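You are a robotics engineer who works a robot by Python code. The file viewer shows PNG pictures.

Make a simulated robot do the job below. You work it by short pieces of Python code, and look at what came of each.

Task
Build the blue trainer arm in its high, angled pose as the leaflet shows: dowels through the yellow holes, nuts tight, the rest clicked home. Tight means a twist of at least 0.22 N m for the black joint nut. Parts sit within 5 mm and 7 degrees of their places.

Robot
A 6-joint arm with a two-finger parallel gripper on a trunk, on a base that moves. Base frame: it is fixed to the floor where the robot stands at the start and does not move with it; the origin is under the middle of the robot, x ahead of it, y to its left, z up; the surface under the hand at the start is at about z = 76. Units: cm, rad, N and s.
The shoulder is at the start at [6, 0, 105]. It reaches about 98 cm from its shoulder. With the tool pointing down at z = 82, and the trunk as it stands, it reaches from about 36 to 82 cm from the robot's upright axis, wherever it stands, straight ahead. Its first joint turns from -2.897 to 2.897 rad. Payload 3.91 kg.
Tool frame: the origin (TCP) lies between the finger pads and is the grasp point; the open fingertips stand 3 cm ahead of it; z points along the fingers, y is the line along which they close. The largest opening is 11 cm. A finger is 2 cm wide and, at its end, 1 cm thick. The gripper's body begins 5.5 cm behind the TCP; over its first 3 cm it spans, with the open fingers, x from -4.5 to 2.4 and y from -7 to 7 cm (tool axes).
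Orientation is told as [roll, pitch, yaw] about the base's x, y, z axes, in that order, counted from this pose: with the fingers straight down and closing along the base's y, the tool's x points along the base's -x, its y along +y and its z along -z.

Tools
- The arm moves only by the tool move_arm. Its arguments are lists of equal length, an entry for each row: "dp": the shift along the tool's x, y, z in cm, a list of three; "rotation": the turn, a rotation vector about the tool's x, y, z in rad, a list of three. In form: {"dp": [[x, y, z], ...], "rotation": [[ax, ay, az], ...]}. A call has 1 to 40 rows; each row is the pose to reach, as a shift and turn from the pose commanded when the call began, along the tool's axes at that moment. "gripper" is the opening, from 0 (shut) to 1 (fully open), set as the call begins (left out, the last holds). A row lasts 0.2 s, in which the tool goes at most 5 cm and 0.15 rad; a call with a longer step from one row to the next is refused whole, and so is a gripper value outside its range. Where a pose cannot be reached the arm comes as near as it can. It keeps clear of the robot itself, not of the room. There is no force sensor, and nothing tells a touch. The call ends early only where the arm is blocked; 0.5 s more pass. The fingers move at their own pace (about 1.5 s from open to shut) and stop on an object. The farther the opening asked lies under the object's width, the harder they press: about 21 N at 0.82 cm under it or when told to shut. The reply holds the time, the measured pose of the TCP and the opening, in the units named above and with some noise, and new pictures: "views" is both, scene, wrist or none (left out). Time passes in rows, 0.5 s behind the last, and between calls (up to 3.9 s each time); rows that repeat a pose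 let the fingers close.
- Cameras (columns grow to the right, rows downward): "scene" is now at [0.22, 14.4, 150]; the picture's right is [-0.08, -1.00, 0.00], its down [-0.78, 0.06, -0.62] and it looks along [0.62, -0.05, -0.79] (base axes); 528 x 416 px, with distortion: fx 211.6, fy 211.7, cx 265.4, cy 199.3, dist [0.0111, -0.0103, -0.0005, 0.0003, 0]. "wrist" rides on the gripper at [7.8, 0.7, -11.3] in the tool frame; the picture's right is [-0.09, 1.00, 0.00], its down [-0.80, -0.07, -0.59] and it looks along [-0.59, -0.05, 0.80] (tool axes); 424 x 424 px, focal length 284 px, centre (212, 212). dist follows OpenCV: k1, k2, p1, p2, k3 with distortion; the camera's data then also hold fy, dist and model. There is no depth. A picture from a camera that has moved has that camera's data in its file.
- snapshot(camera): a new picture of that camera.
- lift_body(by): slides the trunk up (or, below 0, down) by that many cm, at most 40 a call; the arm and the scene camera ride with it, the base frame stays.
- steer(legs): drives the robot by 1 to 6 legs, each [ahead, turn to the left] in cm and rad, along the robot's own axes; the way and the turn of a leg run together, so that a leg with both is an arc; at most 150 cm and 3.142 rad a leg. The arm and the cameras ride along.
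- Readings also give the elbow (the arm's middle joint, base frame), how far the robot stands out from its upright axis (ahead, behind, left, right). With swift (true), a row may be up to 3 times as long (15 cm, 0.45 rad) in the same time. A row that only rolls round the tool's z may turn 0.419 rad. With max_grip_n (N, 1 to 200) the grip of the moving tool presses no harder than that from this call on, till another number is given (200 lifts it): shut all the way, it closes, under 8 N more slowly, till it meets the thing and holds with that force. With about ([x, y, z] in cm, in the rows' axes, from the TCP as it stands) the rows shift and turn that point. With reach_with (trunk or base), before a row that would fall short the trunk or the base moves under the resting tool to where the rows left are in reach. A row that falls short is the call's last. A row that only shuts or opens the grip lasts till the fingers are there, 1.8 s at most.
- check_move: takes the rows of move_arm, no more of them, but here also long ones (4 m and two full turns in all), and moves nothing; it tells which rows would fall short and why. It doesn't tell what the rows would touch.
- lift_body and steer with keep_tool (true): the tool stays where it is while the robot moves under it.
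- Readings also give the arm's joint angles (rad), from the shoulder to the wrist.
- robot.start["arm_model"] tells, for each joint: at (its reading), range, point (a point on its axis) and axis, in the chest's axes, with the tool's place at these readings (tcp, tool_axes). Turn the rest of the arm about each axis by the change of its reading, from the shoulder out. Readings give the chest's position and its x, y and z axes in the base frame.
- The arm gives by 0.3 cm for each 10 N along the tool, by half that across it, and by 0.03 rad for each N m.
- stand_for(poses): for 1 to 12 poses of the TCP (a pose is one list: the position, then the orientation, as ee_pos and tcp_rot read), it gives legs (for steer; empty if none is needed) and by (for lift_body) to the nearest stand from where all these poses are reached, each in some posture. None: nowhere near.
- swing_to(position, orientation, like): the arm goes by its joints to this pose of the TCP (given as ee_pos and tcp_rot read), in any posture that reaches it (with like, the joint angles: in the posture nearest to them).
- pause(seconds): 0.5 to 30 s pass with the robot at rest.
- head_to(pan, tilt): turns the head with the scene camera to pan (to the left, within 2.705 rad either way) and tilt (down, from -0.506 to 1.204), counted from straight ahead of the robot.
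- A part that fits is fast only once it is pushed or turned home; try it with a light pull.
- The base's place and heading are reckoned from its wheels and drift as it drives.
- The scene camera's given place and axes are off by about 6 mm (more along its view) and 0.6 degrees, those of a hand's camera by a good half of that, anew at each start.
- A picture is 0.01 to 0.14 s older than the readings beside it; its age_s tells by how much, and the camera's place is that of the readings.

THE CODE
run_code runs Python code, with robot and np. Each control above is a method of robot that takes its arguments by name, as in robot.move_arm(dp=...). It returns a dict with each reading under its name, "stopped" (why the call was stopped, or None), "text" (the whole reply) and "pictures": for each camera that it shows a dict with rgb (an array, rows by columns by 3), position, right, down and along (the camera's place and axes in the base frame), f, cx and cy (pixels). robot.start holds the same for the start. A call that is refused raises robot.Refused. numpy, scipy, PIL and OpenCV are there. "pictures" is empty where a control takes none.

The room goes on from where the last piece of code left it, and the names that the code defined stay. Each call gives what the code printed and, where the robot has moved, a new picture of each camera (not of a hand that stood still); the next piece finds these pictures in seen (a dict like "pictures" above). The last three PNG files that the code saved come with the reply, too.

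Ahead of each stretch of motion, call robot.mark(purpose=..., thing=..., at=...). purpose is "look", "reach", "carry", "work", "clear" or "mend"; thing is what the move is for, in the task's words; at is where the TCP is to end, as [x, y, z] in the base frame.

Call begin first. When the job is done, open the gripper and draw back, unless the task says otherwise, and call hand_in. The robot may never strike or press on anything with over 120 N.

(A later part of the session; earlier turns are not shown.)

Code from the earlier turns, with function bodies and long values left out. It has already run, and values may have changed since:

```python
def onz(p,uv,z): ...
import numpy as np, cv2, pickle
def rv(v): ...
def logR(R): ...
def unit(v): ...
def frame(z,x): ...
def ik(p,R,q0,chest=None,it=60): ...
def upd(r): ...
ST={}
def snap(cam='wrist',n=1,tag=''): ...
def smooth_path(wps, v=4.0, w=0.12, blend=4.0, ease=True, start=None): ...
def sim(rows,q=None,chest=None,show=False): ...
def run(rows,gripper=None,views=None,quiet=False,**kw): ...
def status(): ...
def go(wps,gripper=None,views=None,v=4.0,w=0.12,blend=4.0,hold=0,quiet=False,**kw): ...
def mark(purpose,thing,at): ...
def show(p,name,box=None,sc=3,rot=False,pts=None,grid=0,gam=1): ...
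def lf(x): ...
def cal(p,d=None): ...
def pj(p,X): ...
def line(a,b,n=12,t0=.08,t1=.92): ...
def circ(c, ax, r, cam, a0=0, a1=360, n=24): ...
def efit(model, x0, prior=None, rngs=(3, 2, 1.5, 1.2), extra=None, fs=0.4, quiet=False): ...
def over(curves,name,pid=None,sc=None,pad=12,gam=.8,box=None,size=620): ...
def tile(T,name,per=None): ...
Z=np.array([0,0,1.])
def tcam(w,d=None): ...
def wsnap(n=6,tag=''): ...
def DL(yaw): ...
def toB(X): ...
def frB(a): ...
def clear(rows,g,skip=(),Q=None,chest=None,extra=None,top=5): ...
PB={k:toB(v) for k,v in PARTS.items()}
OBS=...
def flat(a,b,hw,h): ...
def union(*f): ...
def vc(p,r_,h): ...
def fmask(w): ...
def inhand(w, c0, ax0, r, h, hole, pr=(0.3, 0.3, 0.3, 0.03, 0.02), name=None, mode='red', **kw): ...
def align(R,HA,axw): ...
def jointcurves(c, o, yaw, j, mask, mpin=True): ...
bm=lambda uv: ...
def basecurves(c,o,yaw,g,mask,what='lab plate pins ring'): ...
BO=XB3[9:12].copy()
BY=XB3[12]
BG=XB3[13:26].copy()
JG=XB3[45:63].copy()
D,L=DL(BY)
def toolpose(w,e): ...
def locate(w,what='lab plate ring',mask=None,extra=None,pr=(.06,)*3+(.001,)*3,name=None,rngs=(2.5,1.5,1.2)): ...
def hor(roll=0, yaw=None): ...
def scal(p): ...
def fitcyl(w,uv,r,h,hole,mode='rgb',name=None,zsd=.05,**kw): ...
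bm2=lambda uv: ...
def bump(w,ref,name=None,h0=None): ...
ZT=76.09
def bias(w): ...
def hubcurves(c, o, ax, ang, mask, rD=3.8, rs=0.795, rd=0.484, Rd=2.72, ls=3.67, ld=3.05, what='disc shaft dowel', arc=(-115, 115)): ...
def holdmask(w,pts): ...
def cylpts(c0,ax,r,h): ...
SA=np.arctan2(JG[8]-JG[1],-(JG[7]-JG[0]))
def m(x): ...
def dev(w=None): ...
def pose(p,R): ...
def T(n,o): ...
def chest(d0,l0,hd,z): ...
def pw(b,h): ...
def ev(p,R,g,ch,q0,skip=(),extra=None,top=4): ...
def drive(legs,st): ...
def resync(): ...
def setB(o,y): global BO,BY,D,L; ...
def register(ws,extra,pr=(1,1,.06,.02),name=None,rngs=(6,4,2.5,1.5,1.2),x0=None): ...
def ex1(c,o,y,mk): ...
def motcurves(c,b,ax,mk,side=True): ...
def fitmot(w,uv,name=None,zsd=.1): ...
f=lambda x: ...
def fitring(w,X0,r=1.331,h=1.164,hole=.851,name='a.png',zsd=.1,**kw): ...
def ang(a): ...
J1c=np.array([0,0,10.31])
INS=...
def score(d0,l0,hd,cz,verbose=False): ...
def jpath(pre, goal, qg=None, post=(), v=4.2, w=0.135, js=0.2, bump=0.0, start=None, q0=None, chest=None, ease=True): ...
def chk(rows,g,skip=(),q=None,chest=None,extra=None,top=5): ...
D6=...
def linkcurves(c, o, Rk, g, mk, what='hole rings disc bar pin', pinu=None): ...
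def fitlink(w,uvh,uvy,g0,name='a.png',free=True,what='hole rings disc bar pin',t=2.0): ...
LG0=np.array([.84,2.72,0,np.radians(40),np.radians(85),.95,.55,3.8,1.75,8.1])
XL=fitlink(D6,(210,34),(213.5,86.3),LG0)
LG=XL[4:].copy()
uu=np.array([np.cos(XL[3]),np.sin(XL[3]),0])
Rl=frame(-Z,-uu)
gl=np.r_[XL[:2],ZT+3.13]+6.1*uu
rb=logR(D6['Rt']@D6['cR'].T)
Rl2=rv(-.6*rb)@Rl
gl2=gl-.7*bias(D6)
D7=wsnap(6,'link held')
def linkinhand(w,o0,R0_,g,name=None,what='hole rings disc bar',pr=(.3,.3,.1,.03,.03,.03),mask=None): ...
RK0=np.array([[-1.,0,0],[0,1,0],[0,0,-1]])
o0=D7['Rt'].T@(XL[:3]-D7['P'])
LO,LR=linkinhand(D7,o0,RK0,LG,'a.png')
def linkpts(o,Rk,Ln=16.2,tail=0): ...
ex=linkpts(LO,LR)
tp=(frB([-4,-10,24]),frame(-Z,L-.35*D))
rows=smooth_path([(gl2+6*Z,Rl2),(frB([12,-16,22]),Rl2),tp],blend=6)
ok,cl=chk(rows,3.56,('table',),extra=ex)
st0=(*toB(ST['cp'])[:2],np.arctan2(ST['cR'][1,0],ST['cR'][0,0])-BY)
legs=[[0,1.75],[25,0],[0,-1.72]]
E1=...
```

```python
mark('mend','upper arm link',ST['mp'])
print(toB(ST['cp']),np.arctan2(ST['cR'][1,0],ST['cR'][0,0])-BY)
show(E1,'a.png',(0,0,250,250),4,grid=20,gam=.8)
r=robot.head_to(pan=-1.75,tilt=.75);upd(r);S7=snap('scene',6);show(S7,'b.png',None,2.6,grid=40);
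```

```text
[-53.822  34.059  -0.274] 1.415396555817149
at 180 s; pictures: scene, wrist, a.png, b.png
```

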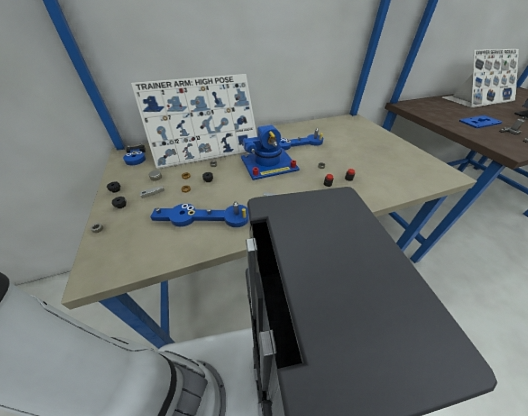

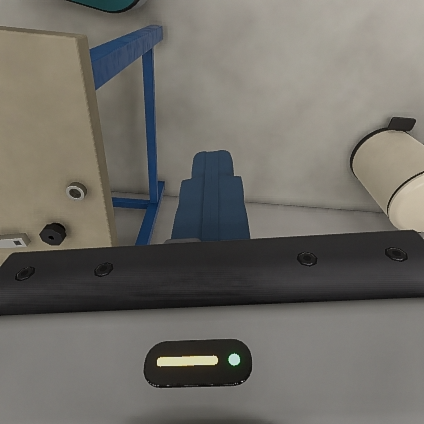

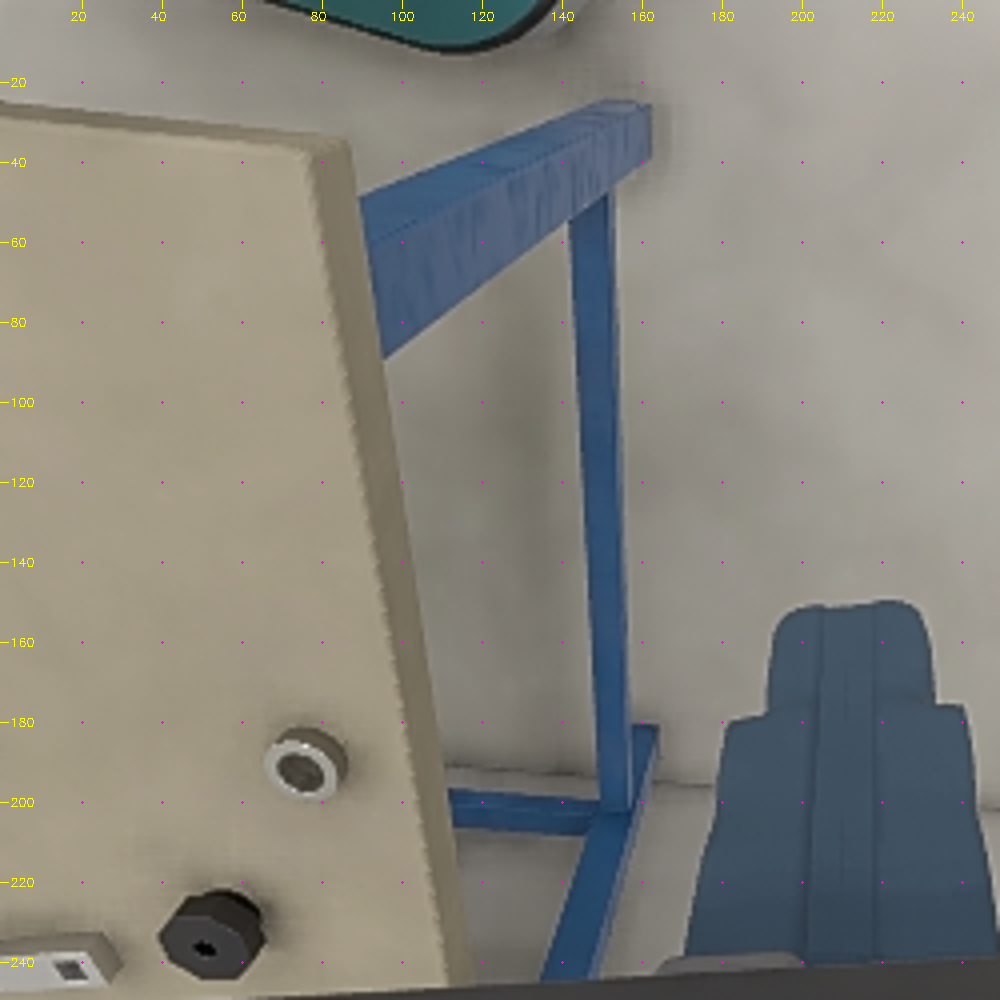

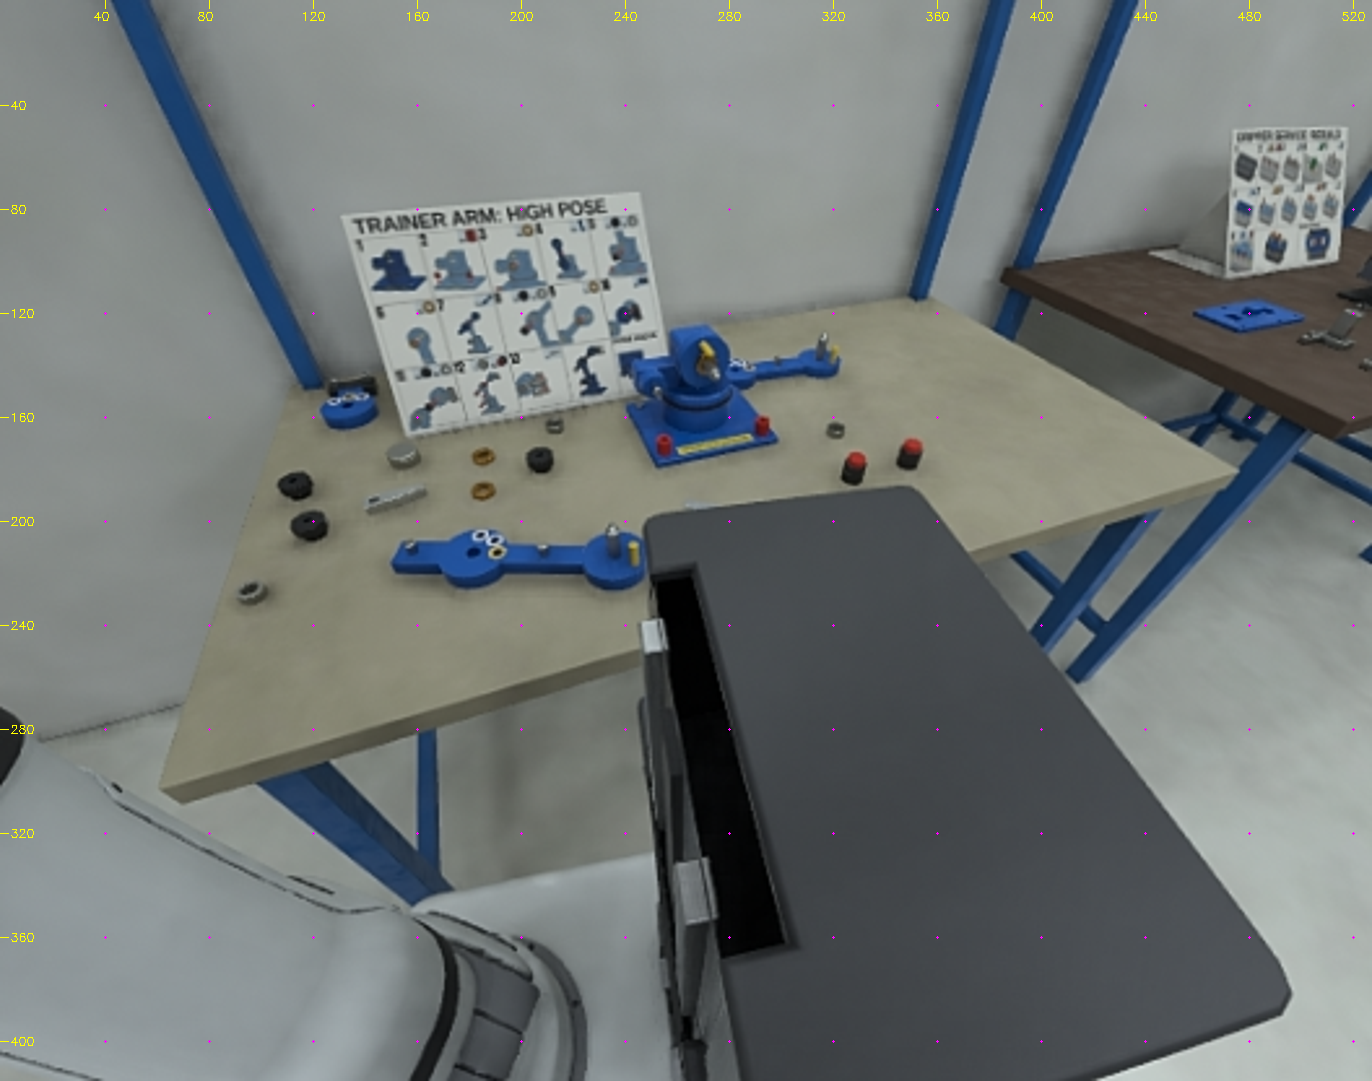

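```python
e1=cal(E1)
print('leg foot',[toB(onz(e1,uv,0)).round(1) for uv in[(150,24.5),(162.5,25.5),(162.5,38)]],'table corner',toB(onz(e1,(77,37.5),ZT)).round(1),'ringB',toB(onz(e1,(75,192.5),ZT+1.16)).round(1),PB['ringB'].round(1),'nutB',toB(onz(e1,(50.5,236.7),ZT+2.3)).round(1),PB['nutB'].round(1))
for z in (20,25,30,35,40):
    X=onz(e1,[(66,0),(95,9.5),(113,13),(128,9),(138,0)],z);Y=(X-ST['cp'])@ST['cR'];print(z,Y[:,:2].round(1).tolist(),np.linalg.norm(Y[:,:2],axis=1).max().round(1))
s7=scal(S7)
for n,uv,h in[('pinL',(254.7,168),3.27),('pinR',(292.8,160.8),3.27),('up_shaft',(315.5,139.5),2),('yellow',(287.5,141),2),('ringC',(321,164),1.16),('motB',(329,176),3.6),('motC',(350.7,171),3.6)]:print(n,toB(onz(s7,uv,ZT+h)).round(1))
for z in (95,100,105,110):
    X=onz(s7,[(248,197),(351,187),(496,383)],z);print('mast',z,((X-ST['cp'])@ST['cR'])[:,:2].round(1).tolist())
a=show(S7,None,(270,120,340,160),18,grid=10);b=show(D7,None,(140,120,290,245),8.4,gam=.6);tile([a,b],'a.png',per=1)
```

```text
leg foot [array([-25.9,  55.2, -77.2]), array([-26. ,  59.3, -77.2]), array([-22.5,  59.3, -77.2])] table corner [-29.8  61.2  -1.2] ringB [-9.7 57.8  0. ] [-8.9 57.1 -0. ] nutB [-1.3 52.8  1.1] [-0.3 52.2  1.2]
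20 [[6.4, -22.5], [13.8, -22.7], [18.5, -22.3], [22.4, -20.4], [24.8, -17.8]] 30.5
25 [[8.5, -22.0], [15.5, -22.2], [19.9, -21.8], [23.6, -20.0], [25.8, -17.5]] 31.2
30 [[10.5, -21.5], [17.1, -21.6], [21.3, -21.3], [24.7, -19.6], [26.9, -17.3]] 31.9
35 [[12.6, -20.9], [18.8, -21.1], [22.7, -20.8], [25.9, -19.2], [27.9, -17.0]] 32.7
40 [[14.6, -20.4], [20.4, -20.6], [24.1, -20.2], [27.1, -18.8], [29.0, -16.7]] 33.5
pinL [1.  7.9 2.1]
pinR [ 1.1 -7.3  2.1]
up_shaft [ 16.  -25.5   0.8]
yellow [ 18.6 -12.8   0.8]
ringC [ -1.6 -18.4   0. ]
motB [-12.2 -14.9   2.4]
motC [-12.1 -23.8   2.4]
mast 95 [[-12.0, -25.4], [-33.6, -24.7], [-33.4, 7.4]]
mast 100 [[-11.5, -19.8], [-29.3, -19.2], [-29.2, 7.1]]
mast 105 [[-11.1, -14.2], [-25.0, -13.8], [-24.9, 6.9]]
mast 110 [[-10.7, -8.6], [-20.7, -8.3], [-20.6, 6.6]]
at 180 s; pictures: none, as the robot has not moved
```

```python
show(S7,'a.png',(270,120,340,160),16,grid=10)
c=tcam(D7);g=3.56
pts=np.vstack([line([x_,s*g/2,2.86],[x_,s*g/2,-1],14,0,1) for s in(1,-1) for x_ in(.98,-.98)])
show(D7,'b.png',(140,120,290,245),8.4,gam=.55,pts=pj(c,pts));
```

```text
at 180 s; pictures: a.png, b.png
```

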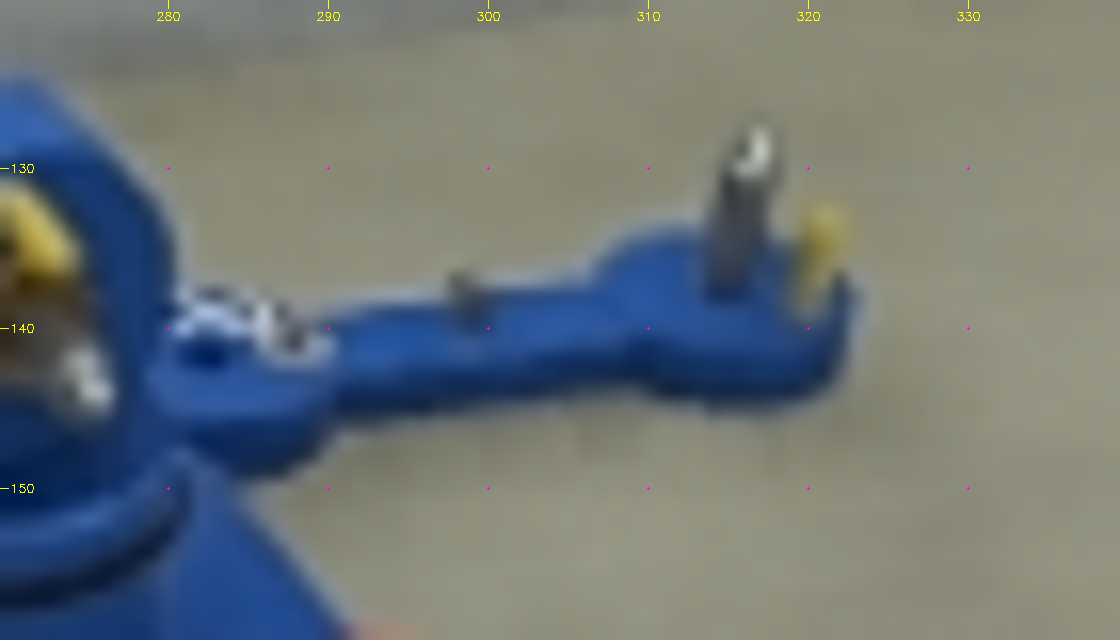

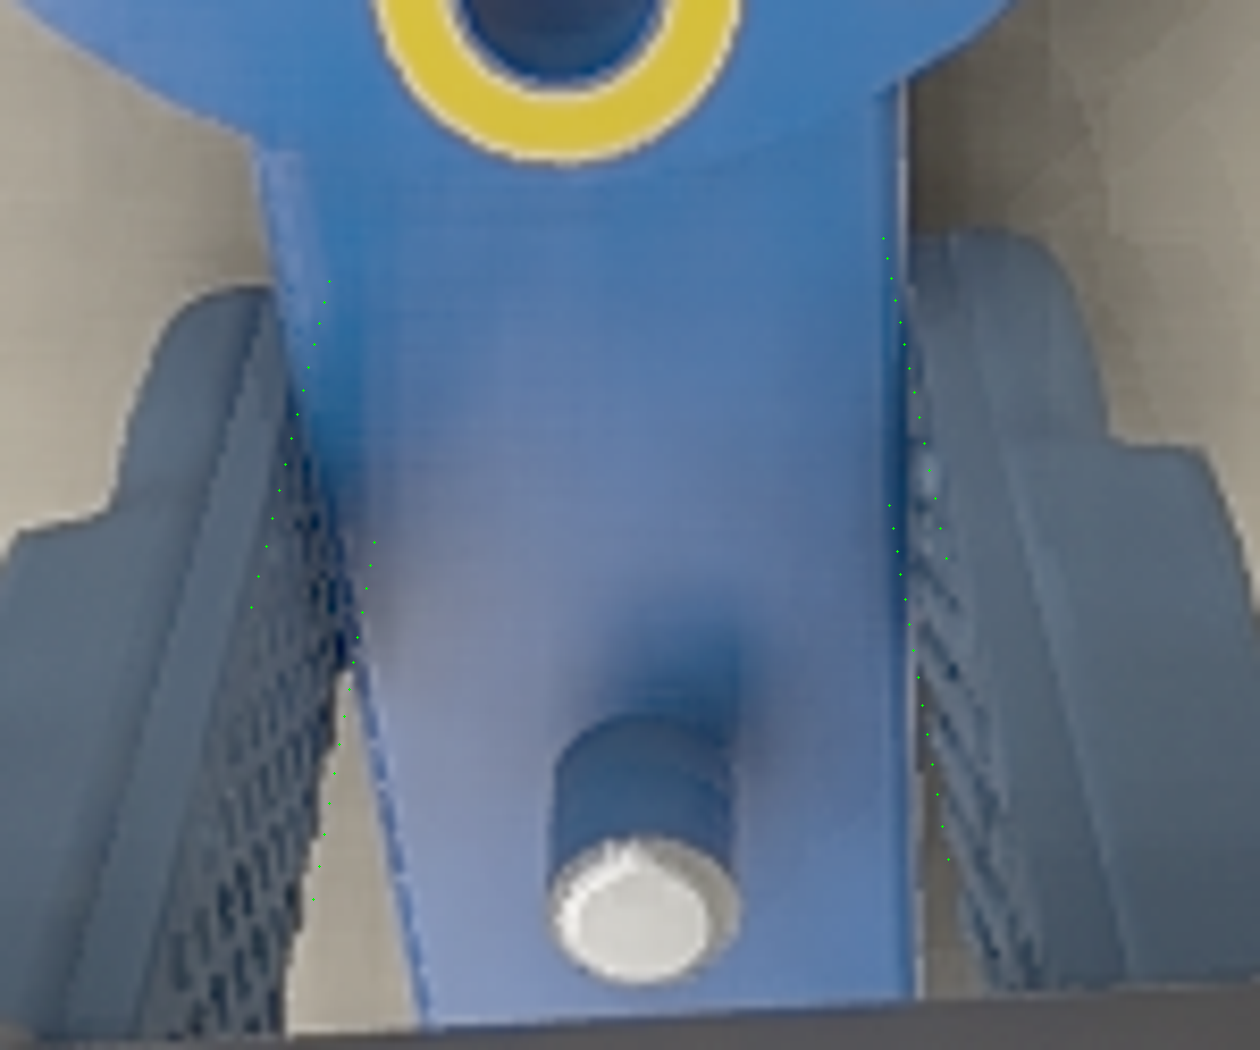

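```python
PB['up_hole']=np.array([19.0,-10.3,0]);PB['up_shaft']=np.array([15.6,-26.1,0])
uB=unit(PB['up_shaft']-PB['up_hole']);gB=PB['up_hole']+8.9*uB
INS[0]=('link',J1c+8.9*ang(100),(-7,1.2),190)
for d0,l0 in((-51,18),(-53,16),(-52,22)):
    for cz in(74,80):
        ch=chest(d0,l0,0,cz);print(d0,l0,cz,score(d0,l0,0,cz))
    for cz in(80,90):
        ch=chest(d0,l0,0,cz);uu=frB(uB)-BO;ev(pw(gB,3.1),frame(-Z,-uu),5,ch,[.5,1,1,0,1.2,1],('table',));print('     table',clear([(pw(gB,3.1),frame(-Z,-uu))],5,[k for k in OBS if k!='table'],[.5,1,1,0,1.2,1],ch))
score(-52,18,0,76,True);
```

```text
-51 18 74 [(-0.2, 'head_hole', 2), (-0.15, 'mot0', 2), (-0.04, 'ring1', 2), (-0.02, 'nut1', 2), (0.03, 'weight', 2)]
-51 18 80 [(-0.2, 'mot0', 2), (-0.15, 'head_hole', 2), (-0.1, 'ring1', 2), (-0.1, 'weight', 2), (-0.08, 'nut1', 2)]
  q [ 0.54  0.97  0.7  -0.    1.47  1.25] err 0.0 [(5.3, 'tower', 'arm', 0), (5.7, 'disc', 'arm', 0), (5.9, 'dowel', 'arm', 0), (7.0, 'fore', 'arm', 0)]
     table [(-0.0, 'table*', 'tip', 0), (4.0, 'table', 'arm', 0)]
  q [ 0.54  1.02  0.88 -0.    1.25  1.25] err 0.0 [(7.9, 'plate*', 'finger', 0), (8.0, 'tower', 'cam', 0), (8.9, 'disc', 'arm', 0), (9.5, 'plate', 'body', 0)]
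     table [(-0.0, 'table*', 'tip', 0), (8.5, 'table', 'body', 0)]
-53 16 74 [(-0.28, 'head_hole', 2), (-0.12, 'mot0', 2), (-0.04, 'ring1', 2), (-0.02, 'nut1', 2), (0.04, 'weight', 2)]
-53 16 80 [(-0.23, 'head_hole', 2), (-0.18, 'mot0', 2), (-0.1, 'ring1', 2), (-0.09, 'weight', 2), (-0.08, 'nut1', 2)]
  q [ 0.5   1.01  0.62 -0.    1.51  1.28] err 0.0 [(5.3, 'tower', 'arm', 0), (5.6, 'disc', 'arm', 0), (6.0, 'dowel', 'arm', 0), (6.9, 'stud', 'arm', 0)]
     table [(-0.0, 'table*', 'tip', 0), (4.1, 'table', 'arm', 0)]
  q [ 0.5   1.05  0.82 -0.    1.28  1.28] err 0.0 [(7.9, 'plate*', 'finger', 0), (8.0, 'tower', 'cam', 0), (8.8, 'disc', 'arm', 0), (9.5, 'plate', 'body', 0)]
     table [(-0.0, 'table*', 'tip', 0), (8.5, 'table', 'body', 0)]
-52 22 74 [(-0.18, 'head_hole', 2), (-0.07, 'mot0', 2), (0.06, 'ring1', 2), (0.07, 'nut1', 2), (0.08, 'weight', 2)]
-52 22 80 [(-0.13, 'head_hole', 2), (-0.12, 'mot0', 2), (-0.04, 'weight', 2), (-0.0, 'ring1', 2), (0.01, 'nut1', 2)]
  q [ 0.58  1.35 -0.06 -0.    1.86  1.21] err 0.015 [(-0.4, 'jawA', 'arm', 0), (0.1, 'stud', 'arm', 0), (0.3, 'shaft', 'arm', 0), (0.4, 'disc', 'arm', 0)]
     table [(-0.0, 'table*', 'tip', 0), (2.7, 'table', 'arm', 0)]
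  q [ 0.58  1.16  0.59 -0.    1.39  1.21] err 0.0 [(5.9, 'tower', 'arm', 0), (6.4, 'disc', 'arm', 0), (6.8, 'dowel', 'arm', 0), (7.9, 'plate*', 'finger', 0)]
     table [(-0.0, 'table*', 'tip', 0), (8.5, 'table', 'body', 0)]
link [ 0.73 -0.27  2.49  2.17  0.93 -2.59] [ 0.55 -0.1   2.33  2.36  0.84 -2.73]
ring1 [ 0.8  -0.06  2.61  2.25  1.17  0.45] [0.63 0.06 2.47 2.41 1.09 0.39]
nut1 [ 0.77 -0.04  2.59  2.28  1.16  0.44] [0.66 0.04 2.5  2.39 1.1  0.4 ]
wash2 [ 0.77 -0.45  2.4   1.93  0.84  1.05] [ 0.55 -0.25  2.26  2.17  0.69  0.85]
fore [ 0.91 -0.38  2.24  1.79  0.94 -1.06] [ 0.7  -0.22  2.12  1.94  0.76 -1.18]
nut2 [ 0.81 -0.47  2.41  1.9   0.87  1.08] [ 0.64 -0.34  2.33  2.07  0.74  0.93]
wash3 [ 1.15 -0.27  1.98  1.64  1.15  1.41] [ 0.9  -0.14  1.87  1.7   0.91  1.37]
head [ 1.15 -0.27  1.98  1.64  1.15  1.41] [ 0.92 -0.15  1.89  1.69  0.93  1.37]
nut3 [ 1.18 -0.28  1.99  1.63  1.18  1.41] [ 1.   -0.2   1.93  1.67  1.01  1.39]
weight [ 0.55 -0.51  2.57  2.22  0.72  0.78] [ 0.41 -0.33  2.46  2.45  0.68  0.58]
mot0 [ 0.5  -0.05  2.71  2.59  1.15  0.24] [0.38 0.09 2.55 2.71 1.1  0.2 ]
mot1 [ 0.76 -0.28  2.52  2.15  0.97  0.72] [ 0.61 -0.14  2.4   2.31  0.89  0.61]
mot2 [ 0.97 -0.37  2.2   1.75  1.    1.26] [ 0.8  -0.26  2.12  1.84  0.84  1.18]
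jaw [ 1.24 -0.06  1.79  1.63  1.25 -0.17] [ 1.09  0.01  1.72  1.65  1.1  -0.18]
at 180 s; pictures: none, as the robot has not moved
```

```python
st0=(*toB(ST['cp'])[:2],np.arctan2(ST['cR'][1,0],ST['cR'][0,0])-BY);legs=[[-16.2,0],[0,-1.415],[4.3,0]];drive(legs,st0)
mark('mend','upper arm link',pw(gB,3.1))
r=robot.steer(legs=legs);upd(r);print(r['stopped'],toB(ST['cp']),np.arctan2(ST['cR'][1,0],ST['cR'][0,0])-BY)
if not r['stopped']:
    r=robot.head_to(pan=-.25,tilt=.7);upd(r)
    r=robot.lift_body(by=5);upd(r);E2=resync();status()
```

```text
-56.2 18.0 1.422 corner -38.5
   -56.2 18.0 0.007 corner -36.4
   -51.9 18.1 0.007 corner -34.5
None [-51.959  19.805  -0.174] -0.0223406774600165
t 189.5 tcp [ 59.18 -11.23 106.31] err(tool) [-0.025 -0.009  0.047] rerr [-0.    -0.001 -0.   ] gap 0.01 q [0.456 0.106 1.421 0.    1.616 0.768]
at 189 s; pictures: scene, wrist
```

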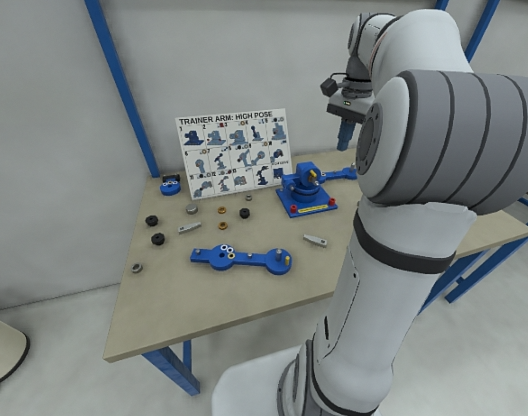

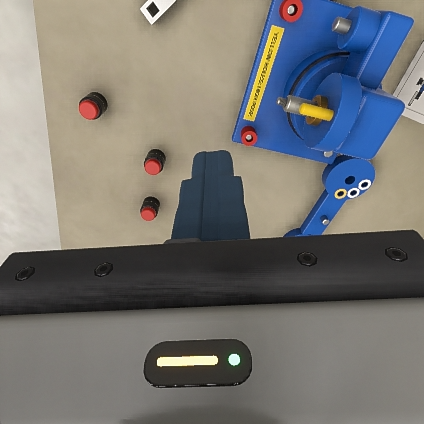

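```python
e2=cal(E2);A=onz(e2,(289.5,9.5),BO[2]+2.16);B=onz(e2,(249.5,136.3),BO[2]+2.16);y0=np.arctan2(*(A-B)[1::-1])-np.pi/2;o0=(A+B)/2-.49*DL(y0)[0];print(o0,y0,np.linalg.norm(A-B))
def ex2(c,o,y,mk):
    Dd,Ll=DL(y);P=lambda d,l,z:o+d*Dd+l*Ll+z*Z
    return basecurves(c,o,y,BG,mk,'lab')+[(c,line(P(BG[3],-9,-BG[5]),P(BG[3],9,-BG[5]),20),'blue',mk),(c,line(P(0,-BG[2],0),P(14,-BG[2],0)),'blue',mk)]+hubcurves(c,P(JG[2],JG[0],JG[1]),Dd,SA,mk,what='dowel')[:2]
x=register([E2],ex2,name='a.png',x0=np.r_[o0[:2],BO[2],y0],rngs=(3,2,1.5,1.2));setB([x[0],x[1],BO[2]],x[3])
XL=fitlink(E2,(352.3,180.3),(340.7,193.6),LG,name='b.png',free=False,what='hole rings bar');print(toB(XL[:3]),XL[3]-BY,toB(ST['cp']))
```

```text
[64.883 -8.981 79.404] 0.24326769387015812 14.835580071539255
shift [-0.035 -0.178  0.077] 0.0002 sd [0.054 0.049 0.072 0.002] rms 0.19 108.0 108
fit [ 85.717 -15.586  77.811  -1.404   0.801   2.703   0.001   0.788   1.573   0.955   0.553   3.817   1.784   8.082] 
 sd [0.133 0.05  0.168 0.003 0.    0.    0.    0.    0.    0.    0.    0.    0.    0.   ] rms 0.24 n 149 / 150
[ 18.724 -11.007   0.567] -1.6309803799668603 [-51.942  20.026   4.856]
at 189 s; pictures: a.png, b.png
```

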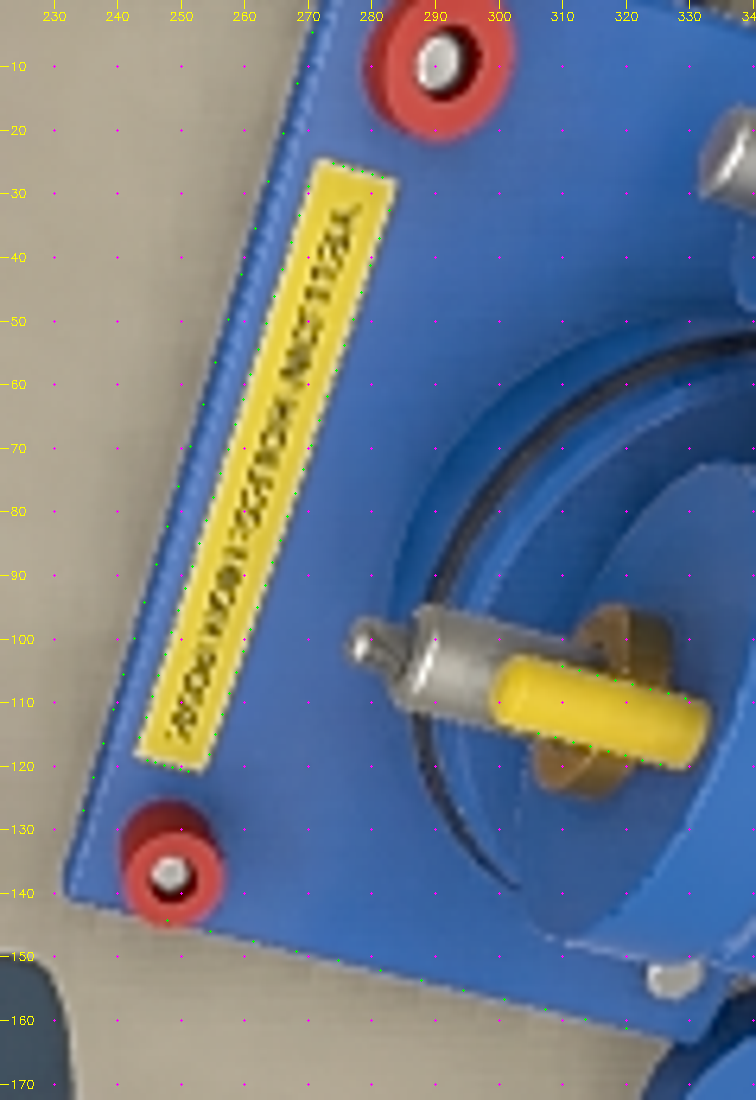

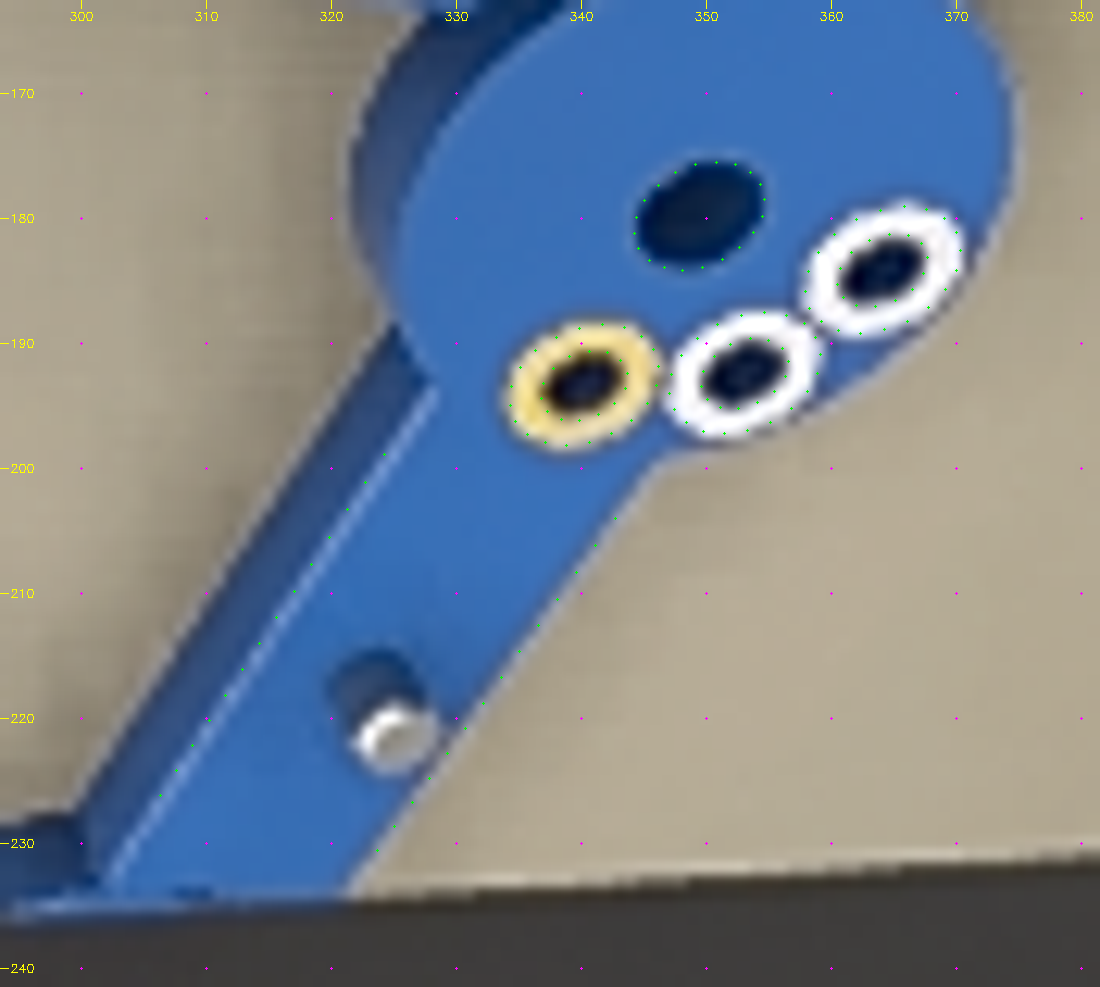

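```python
hub=onz(e2,(349.5,179.7),ZT+2);uu=np.array([np.cos(XL[3]),np.sin(XL[3]),0]);PB['up_hole']=toB(hub);PB['up_shaft']=toB(hub+16.2*uu)
OBS['upper']=union(flat(PB['up_hole'],PB['up_shaft'],1.8,2),vc(PB['up_hole'],3.8,2),vc(PB['up_shaft'],3.8,2),vc(PB['up_shaft'],2.9,6.8))
Rl=frame(-Z,-uu);gl=np.r_[hub[:2],ZT+3.05]+9*uu
mark('mend','upper arm link',gl)
r=robot.lift_body(by=10,keep_tool=True);upd(r);w=resync()
rows=smooth_path([(gl+10*Z-3*D,Rl),(gl+5*Z,Rl)],blend=6);ok,cl=chk(rows,5.5,('table',));print(ik(gl,Rl,sim(rows)['qend']))
if ok and cl>1:
    r=run(rows,gripper=.52,max_grip_n=200);E3=wsnap(8,'link pre2')
    c=cal(E3);uv=pj(c,[hub+2.7*uu]);print(uv);show(E3,'a.png',(90,0,330,245),4.5,grid=10,gam=.8)
```

```text
n 12 err 0.0 q [0.53 1.16 0.51 0.   1.48 1.08] step [0.01 0.13 0.19 0.   0.06 0.04] marg 0.47 2 minJ6 1.28 
    [(3.2, 'upper*', 'tip', 11), (6.7, 'tower*', 'tip', 4), (6.7, 'upper', 'body', 11), (7.4, 'disc*', 'tip', 3), (9.0, 'dowel*', 'tip', 3)]
(array([0.534, 1.176, 0.606, 0.   , 1.36 , 1.075]), np.float64(1.2724727766976426e-06))
t 194.5 tcp [ 86.99 -24.42  84.12] err(tool) [-0.058 -0.013  0.02 ] rerr [ 0.005 -0.    -0.005] gap 5.75 q [ 0.534  1.15   0.524 -0.003  1.471  1.072]
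[[204.961  26.451]]
at 194 s; pictures: scene, wrist, a.png
```

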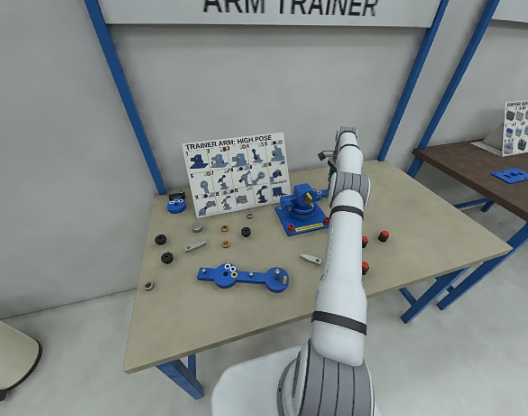

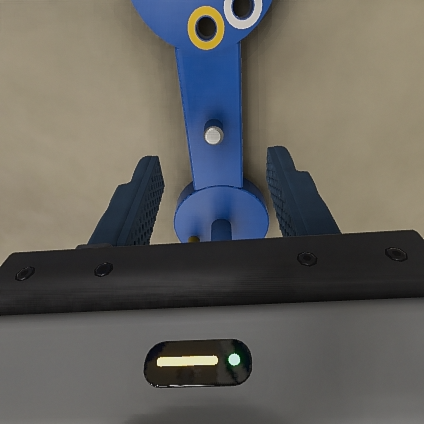

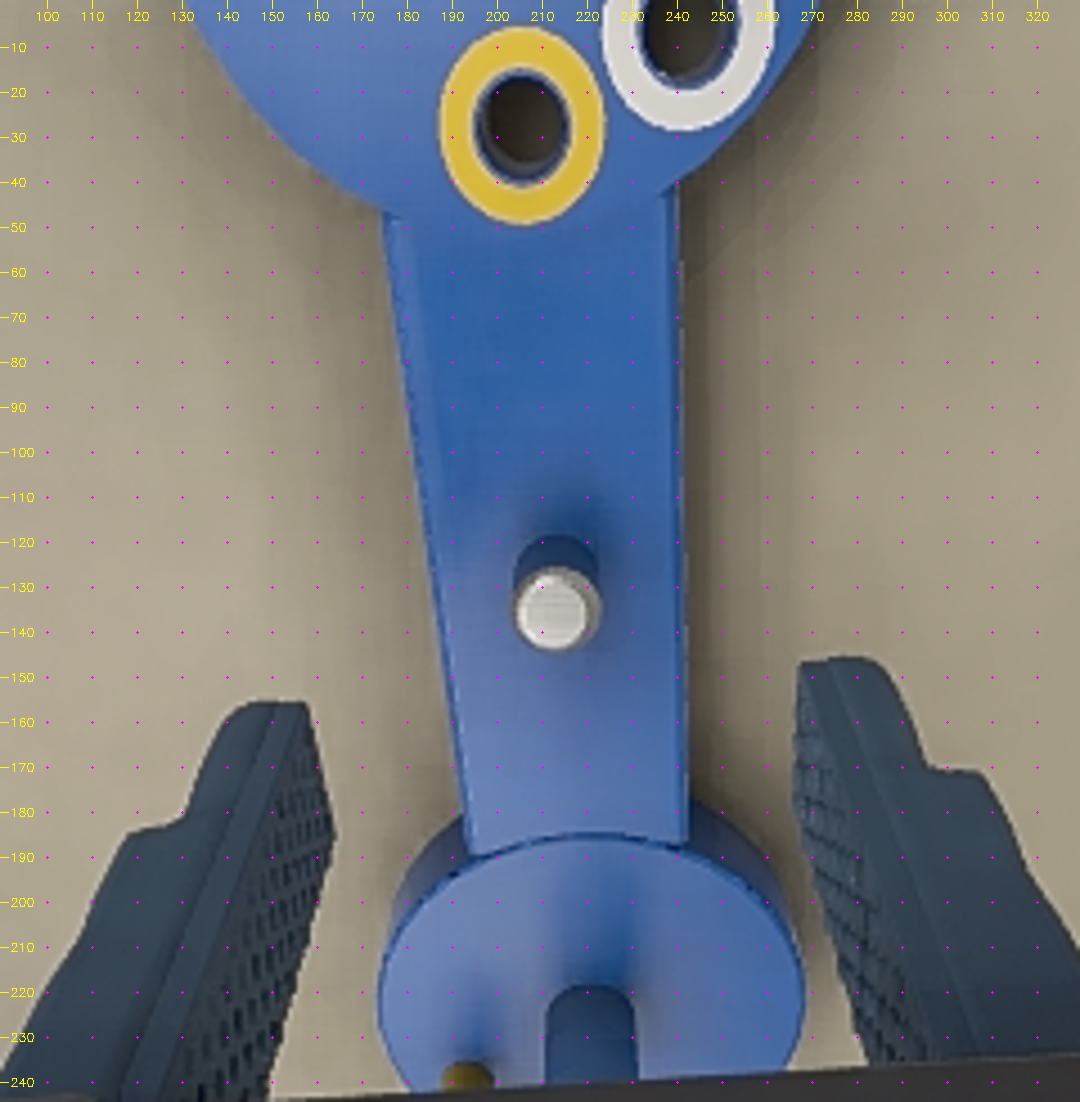

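```python
c=cal(E3);mk=fmask(E3);f=lambda x:linkcurves(c,x[:3],rv([0,0,x[3]]),LG,mk,'rings disc bar pin')
x=efit(f,np.r_[hub[:2],ZT+1.97,XL[3]],[1,1,.1,.1]);hub=x[:3];uu=np.array([np.cos(x[3]),np.sin(x[3]),0]);Rl=frame(-Z,-uu);gl=np.r_[hub[:2],ZT+3.06]+8.8*uu
rb=logR(E3['Rt']@E3['cR'].T);print(rb,bias(E3));Rl2=rv(-.7*rb)@Rl;gl2=gl-.7*bias(E3)
mark('reach','upper arm link',gl)
r=go([(gl2,Rl2)],v=2.,gripper=.43);r=run([(gl2,Rl2)],gripper=0);E4=wsnap(6,'link held2');print(bias(E4))
o0=E4['Rt'].T@(hub-E4['P']);print(o0);LO,LR=linkinhand(E4,o0,RK0,LG,what='rings disc bar pin')
mark('carry','upper arm link',gl+1.5*Z)
r=run([(gl2+h*Z,Rl2) for h in(.3,.7,1.1,1.5)]);E5=wsnap(6,'link lifted');print(bias(E5))
LO2,LR2=linkinhand(E5,LO,LR,LG,'a.png',what='rings disc bar pin',pr=(.3,.3,.3,.05,.1,.03))
```

```text
fit [ 85.552 -15.558  78.004  -1.413] 
 sd [0.005 0.004 0.024 0.001] rms 0.14 n 99 / 160
[-0.001  0.005  0.004] [-0.05  -0.083  0.015]
t 195.8 tcp [ 86.89 -24.17  79.11] err(tool) [ 0.032 -0.075  0.029] rerr [ 0.002 -0.002  0.001] gap 4.76 q [0.531 1.157 0.644 0.    1.337 1.091]
t 196.7 tcp [ 86.93 -24.18  79.11] err(tool) [ 0.016 -0.037  0.03 ] rerr [ 0.002 -0.002  0.001] gap 3.55 q [0.531 1.159 0.641 0.    1.339 1.091]
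[-0.041 -0.002 -0.027]
[ 8.744 -0.041  1.1  ]
fit [ 8.749 -0.039  1.046  0.002  0.003 -0.003] 
 sd [0.004 0.005 0.027 0.006 0.005 0.001] rms 0.28 n 90 / 160
t 198.0 tcp [ 86.94 -24.18  80.55] err(tool) [ 0.015 -0.028  0.09 ] rerr [ 0.002 -0.002  0.001] gap 3.55 q [0.531 1.145 0.628 0.    1.365 1.091]
[-0.018  0.019 -0.037]
fit [ 8.75  -0.039  1.038 -0.002  0.004  0.001] 
 sd [0.004 0.005 0.028 0.006 0.005 0.001] rms 0.29 n 90 / 160
at 198 s; pictures: scene, wrist, a.png
```

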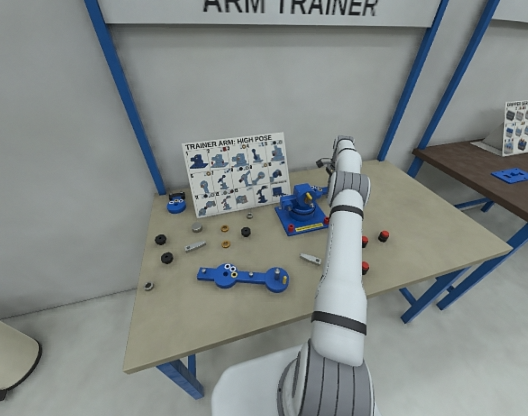

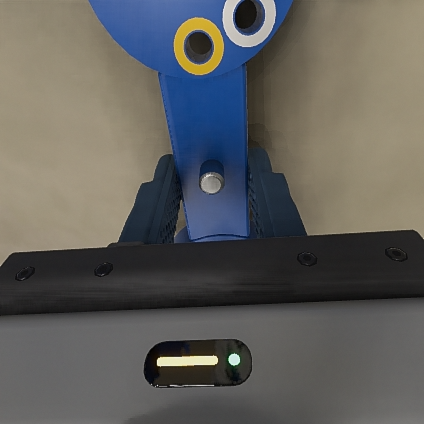

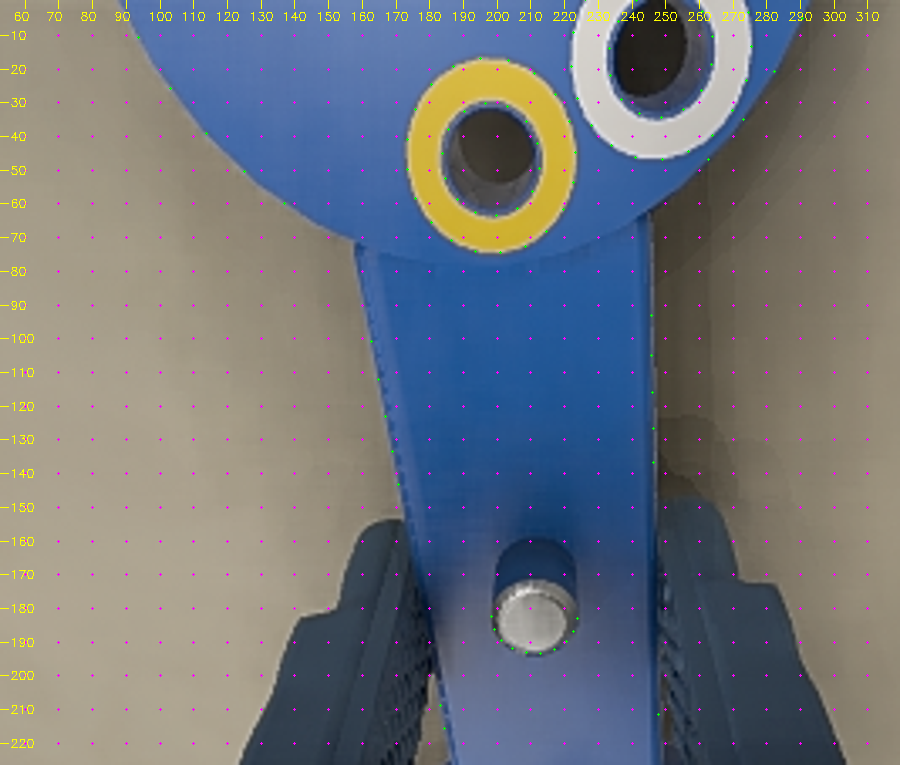

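```python
OBS.pop('upper');LO,LR=LO2,LR2;ex=linkpts(LO,LR)
def linkpose(center_face,angle,LO,LR,t=2.0):
    # tool pose that seats the link's inner face at center_face (world) with its axis at 'angle'
    u=-np.cos(angle)*L+np.sin(angle)*Z;n=-D;Rk=np.c_[u,np.cross(n,u),n];R=Rk@LR.T;return center_face+t*n-R@LO,R
sh=frB([JG[2]-.75,JG[0],JG[1]]);ts,Rh=linkpose(sh,SA,LO,LR);print(toB(ts))
p1=(frB([2,-19,15]),Rl2)
rows=smooth_path([(gl2+6*Z,Rl2),p1],v=3,blend=4);ok,cl=chk(rows,3.55,('table',),extra=ex)
ch=(np.r_[ST['cp'][:2],77.],ST['cR']);q1=ik(*p1,sim(rows)['qend'],ch)[0]
rows2=jpath([],(ts-8.5*D,Rh),[.7,-.27,2.45,2.2,.93,-2.6],post=[(ts-6.2*D,Rh)],bump=7*Z-6*D,start=p1,q0=q1,chest=ch,v=3.2,w=.115,js=.17);ok2,cl2=chk(rows2,3.55,q=q1,chest=ch,extra=ex)
if ok and cl>1:
    mark('carry','upper arm link',ts);r=run(rows)
    if ST['gap']>3.3:
        r=robot.lift_body(by=77-ST['cp'][2],keep_tool=True);upd(r);status();E6=wsnap(4);linkinhand(E6,LO,LR,LG,what='rings disc bar pin',pr=(.3,.3,.3,.05,.1,.03));print(bias(E6))
```

```text
[ 1.12   1.524 18.917]
n 10 err 0.0 q [0.66 0.6  1.34 0.   1.2  0.96] step [0.02 0.1  0.18 0.   0.07 0.02] marg 0.52 2 minJ6 1.2 
    [(1.5, 'plate*', 'part', 0), (2.7, 'turret*', 'part', 4), (2.8, 'disc*', 'part', 7), (3.7, 'tower*', 'part', 6), (5.1, 'wash1*', 'part', 7)]
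n 28 err 0.0 q [ 0.71 -0.17  2.45  2.2   0.97 -2.64] step [0.05 0.04 0.07 0.1  0.03 0.16] marg 0.1 2 minJ6 0.97 
    [(2.7, 'stud*', 'part', 27), (3.4, 'disc*', 'part', 0), (3.4, 'shaft*', 'part', 27), (3.9, 'dowel*', 'part', 27), (4.5, 'tower*', 'part', 0)]
t 200.4 tcp [ 71.17 -27.09  92.19] err(tool) [ 0.054 -0.043  0.054] rerr [ 0.002 -0.002  0.001] gap 3.55 q [0.66  0.6   1.342 0.    1.196 0.962]
t 202.9 tcp [ 71.19 -27.16  92.36] err(tool) [-0.018 -0.033 -0.116] rerr [ 0.002 -0.002  0.001] gap 3.55 q [0.66  0.565 1.009 0.    1.566 0.963]
fit [ 8.748 -0.04   1.052 -0.001 -0.002 -0.001] 
 sd [0.004 0.005 0.029 0.006 0.005 0.001] rms 0.33 n 90 / 160
[-0.023  0.017  0.128]
at 203 s; pictures: scene, wrist
```

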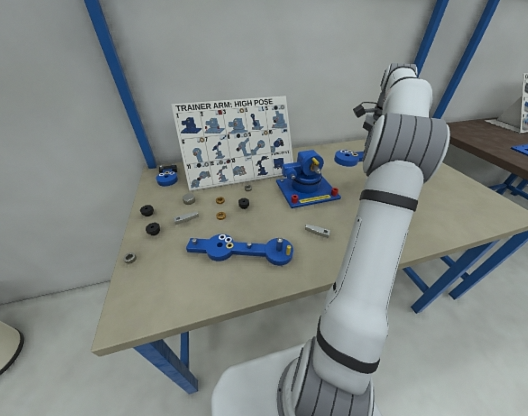

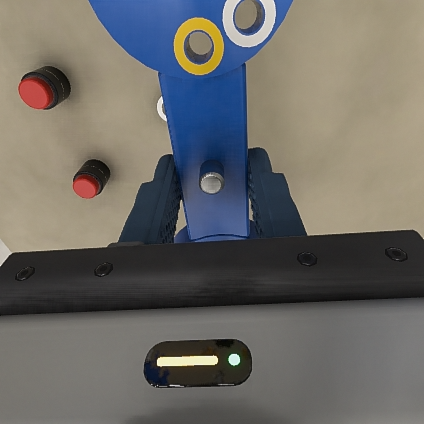

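```python
ST['p']=ST['p']+.6*bias(E6)
rows2=jpath([],(ts-8.3*D,Rh),[.7,-.27,2.45,2.2,.93,-2.6],post=[(ts-6.0*D,Rh)],bump=7*Z-6*D,v=3.2,w=.115,js=.17);ok2,cl2=chk(rows2,3.55,extra=ex)
if ok2 and cl2>1.5:
    mark('carry','upper arm link',ts);r=run(rows2);E7=wsnap(8,'link standoff');print(bias(E7),logR(E7['cR'].T@E7['Rt']))
    LO7,LR7=linkinhand(E7,LO,LR,LG,what='rings disc bar pin',pr=(.3,.3,.3,.05,.1,.03))
    c=cal(E7);dw=frB([1.9,JG[7],JG[8]]);show(E7,'a.png',(150,0,290,110),9,grid=10,gam=.7,pts=pj(c,circ(dw,D,.31,c,n=16)))
```

```text
n 28 err 0.0 q [ 0.71 -0.16  2.45  2.21  0.98 -2.66] step [0.05 0.04 0.07 0.1  0.03 0.16] marg 0.09 2 minJ6 0.98 
    [(2.5, 'stud*', 'part', 27), (3.2, 'shaft*', 'part', 27), (3.4, 'disc*', 'part', 0), (3.7, 'dowel*', 'part', 27), (4.5, 'tower*', 'part', 0)]
t 209.0 tcp [59.89 -8.71 96.14] err(tool) [ 0.024 -0.016 -0.013] rerr [-0.003 -0.     0.002] gap 3.55 q [ 0.705 -0.164  2.454  2.211  0.981 -2.662]
[-0.     0.042 -0.014] [-0.001  0.     0.001]
fit [ 8.751 -0.047  1.109 -0.009 -0.017 -0.003] 
 sd [0.004 0.005 0.03  0.006 0.005 0.001] rms 0.35 n 89 / 160
at 209 s; pictures: scene, wrist, a.png
```

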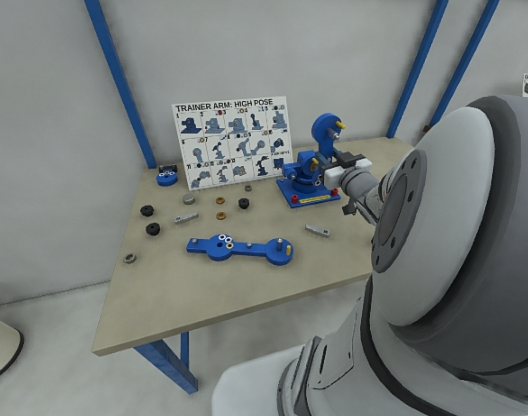

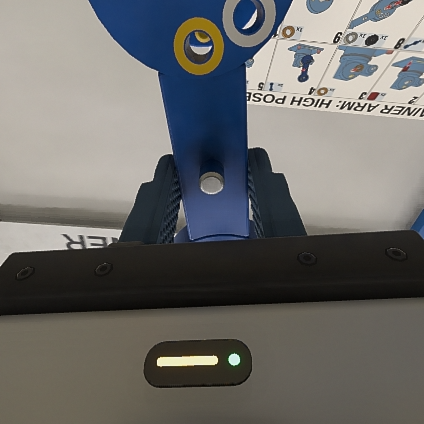

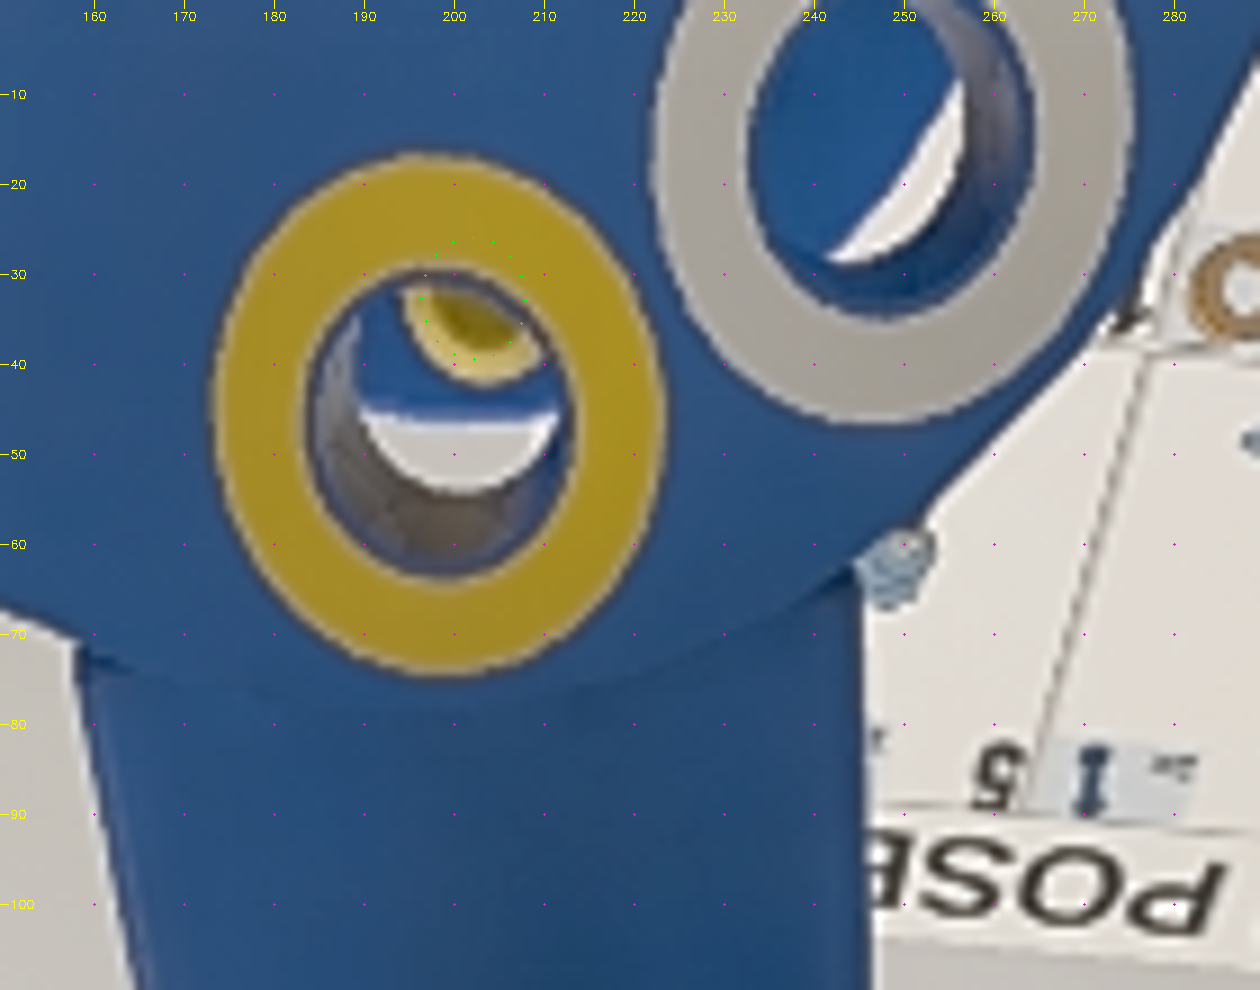

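```python
hm=lambda uv:((((uv[:,0]-198.4)/12)**2+((uv[:,1]-46)/13.5)**2)<1)*1.
def m(x):
    o=frB([2.15,JG[7]+x[0],JG[8]+x[1]]);return [(c,circ(o,D,.484,c,0,360,60),'blue',hm)]
x=efit(m,[0,0],[.2,.2],rngs=(2,1.5))
P,R=E7['P'],E7['Rt'];yh=P+R@(LO+2.703*LR[:,0]-2*LR[:,2]);hh=P+R@(LO-2*LR[:,2]);print(toB(yh),[JG[7]+x[0],JG[8]+x[1]],toB(hh),JG[:2])
corr=frB([JG[2]-.75,JG[7]+x[0],JG[8]+x[1]])-yh;print(toB(BO+corr));ts=ST['p']+corr
mark('work','upper arm link',ts)
r=run([(ts+h*D,Rh) for h in(-5.4,-4.6,-3.9,-3.3,-2.8,-2.3,-1.9,-1.6)]);E8=wsnap(6);d=dev(E8);print(d,logR(E8['cR'].T@E8['Rt']))
linkinhand(E8,LO,LR,LG,'a.png',what='rings disc bar pin',pr=(.3,.3,.3,.05,.1,.03));
```

```text
fit [ 0.051 -0.023] 
 sd [0.008 0.006] rms 0.07 n 21 / 60
[-1.777  0.528 12.951] [np.float64(0.5289872427325929), np.float64(12.960087510243469)] [-1.778  0.07  10.288] [ 0.013 10.306]
[5.993 0.001 0.009]
t 211.4 tcp [64.22 -7.65 96.09] err(tool) [0.072 0.051 0.051] rerr [ 0.002 -0.002  0.002] gap 3.55 q [ 0.611 -0.075  2.372  2.309  0.93  -2.723]
[ 0.057  0.035 -0.001] [ 0.001 -0.001  0.001]
fit [ 8.749 -0.04   1.103 -0.008 -0.016 -0.002] 
 sd [0.004 0.006 0.03  0.007 0.005 0.001] rms 0.34 n 89 / 160
at 211 s; pictures: scene, wrist, a.png
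```

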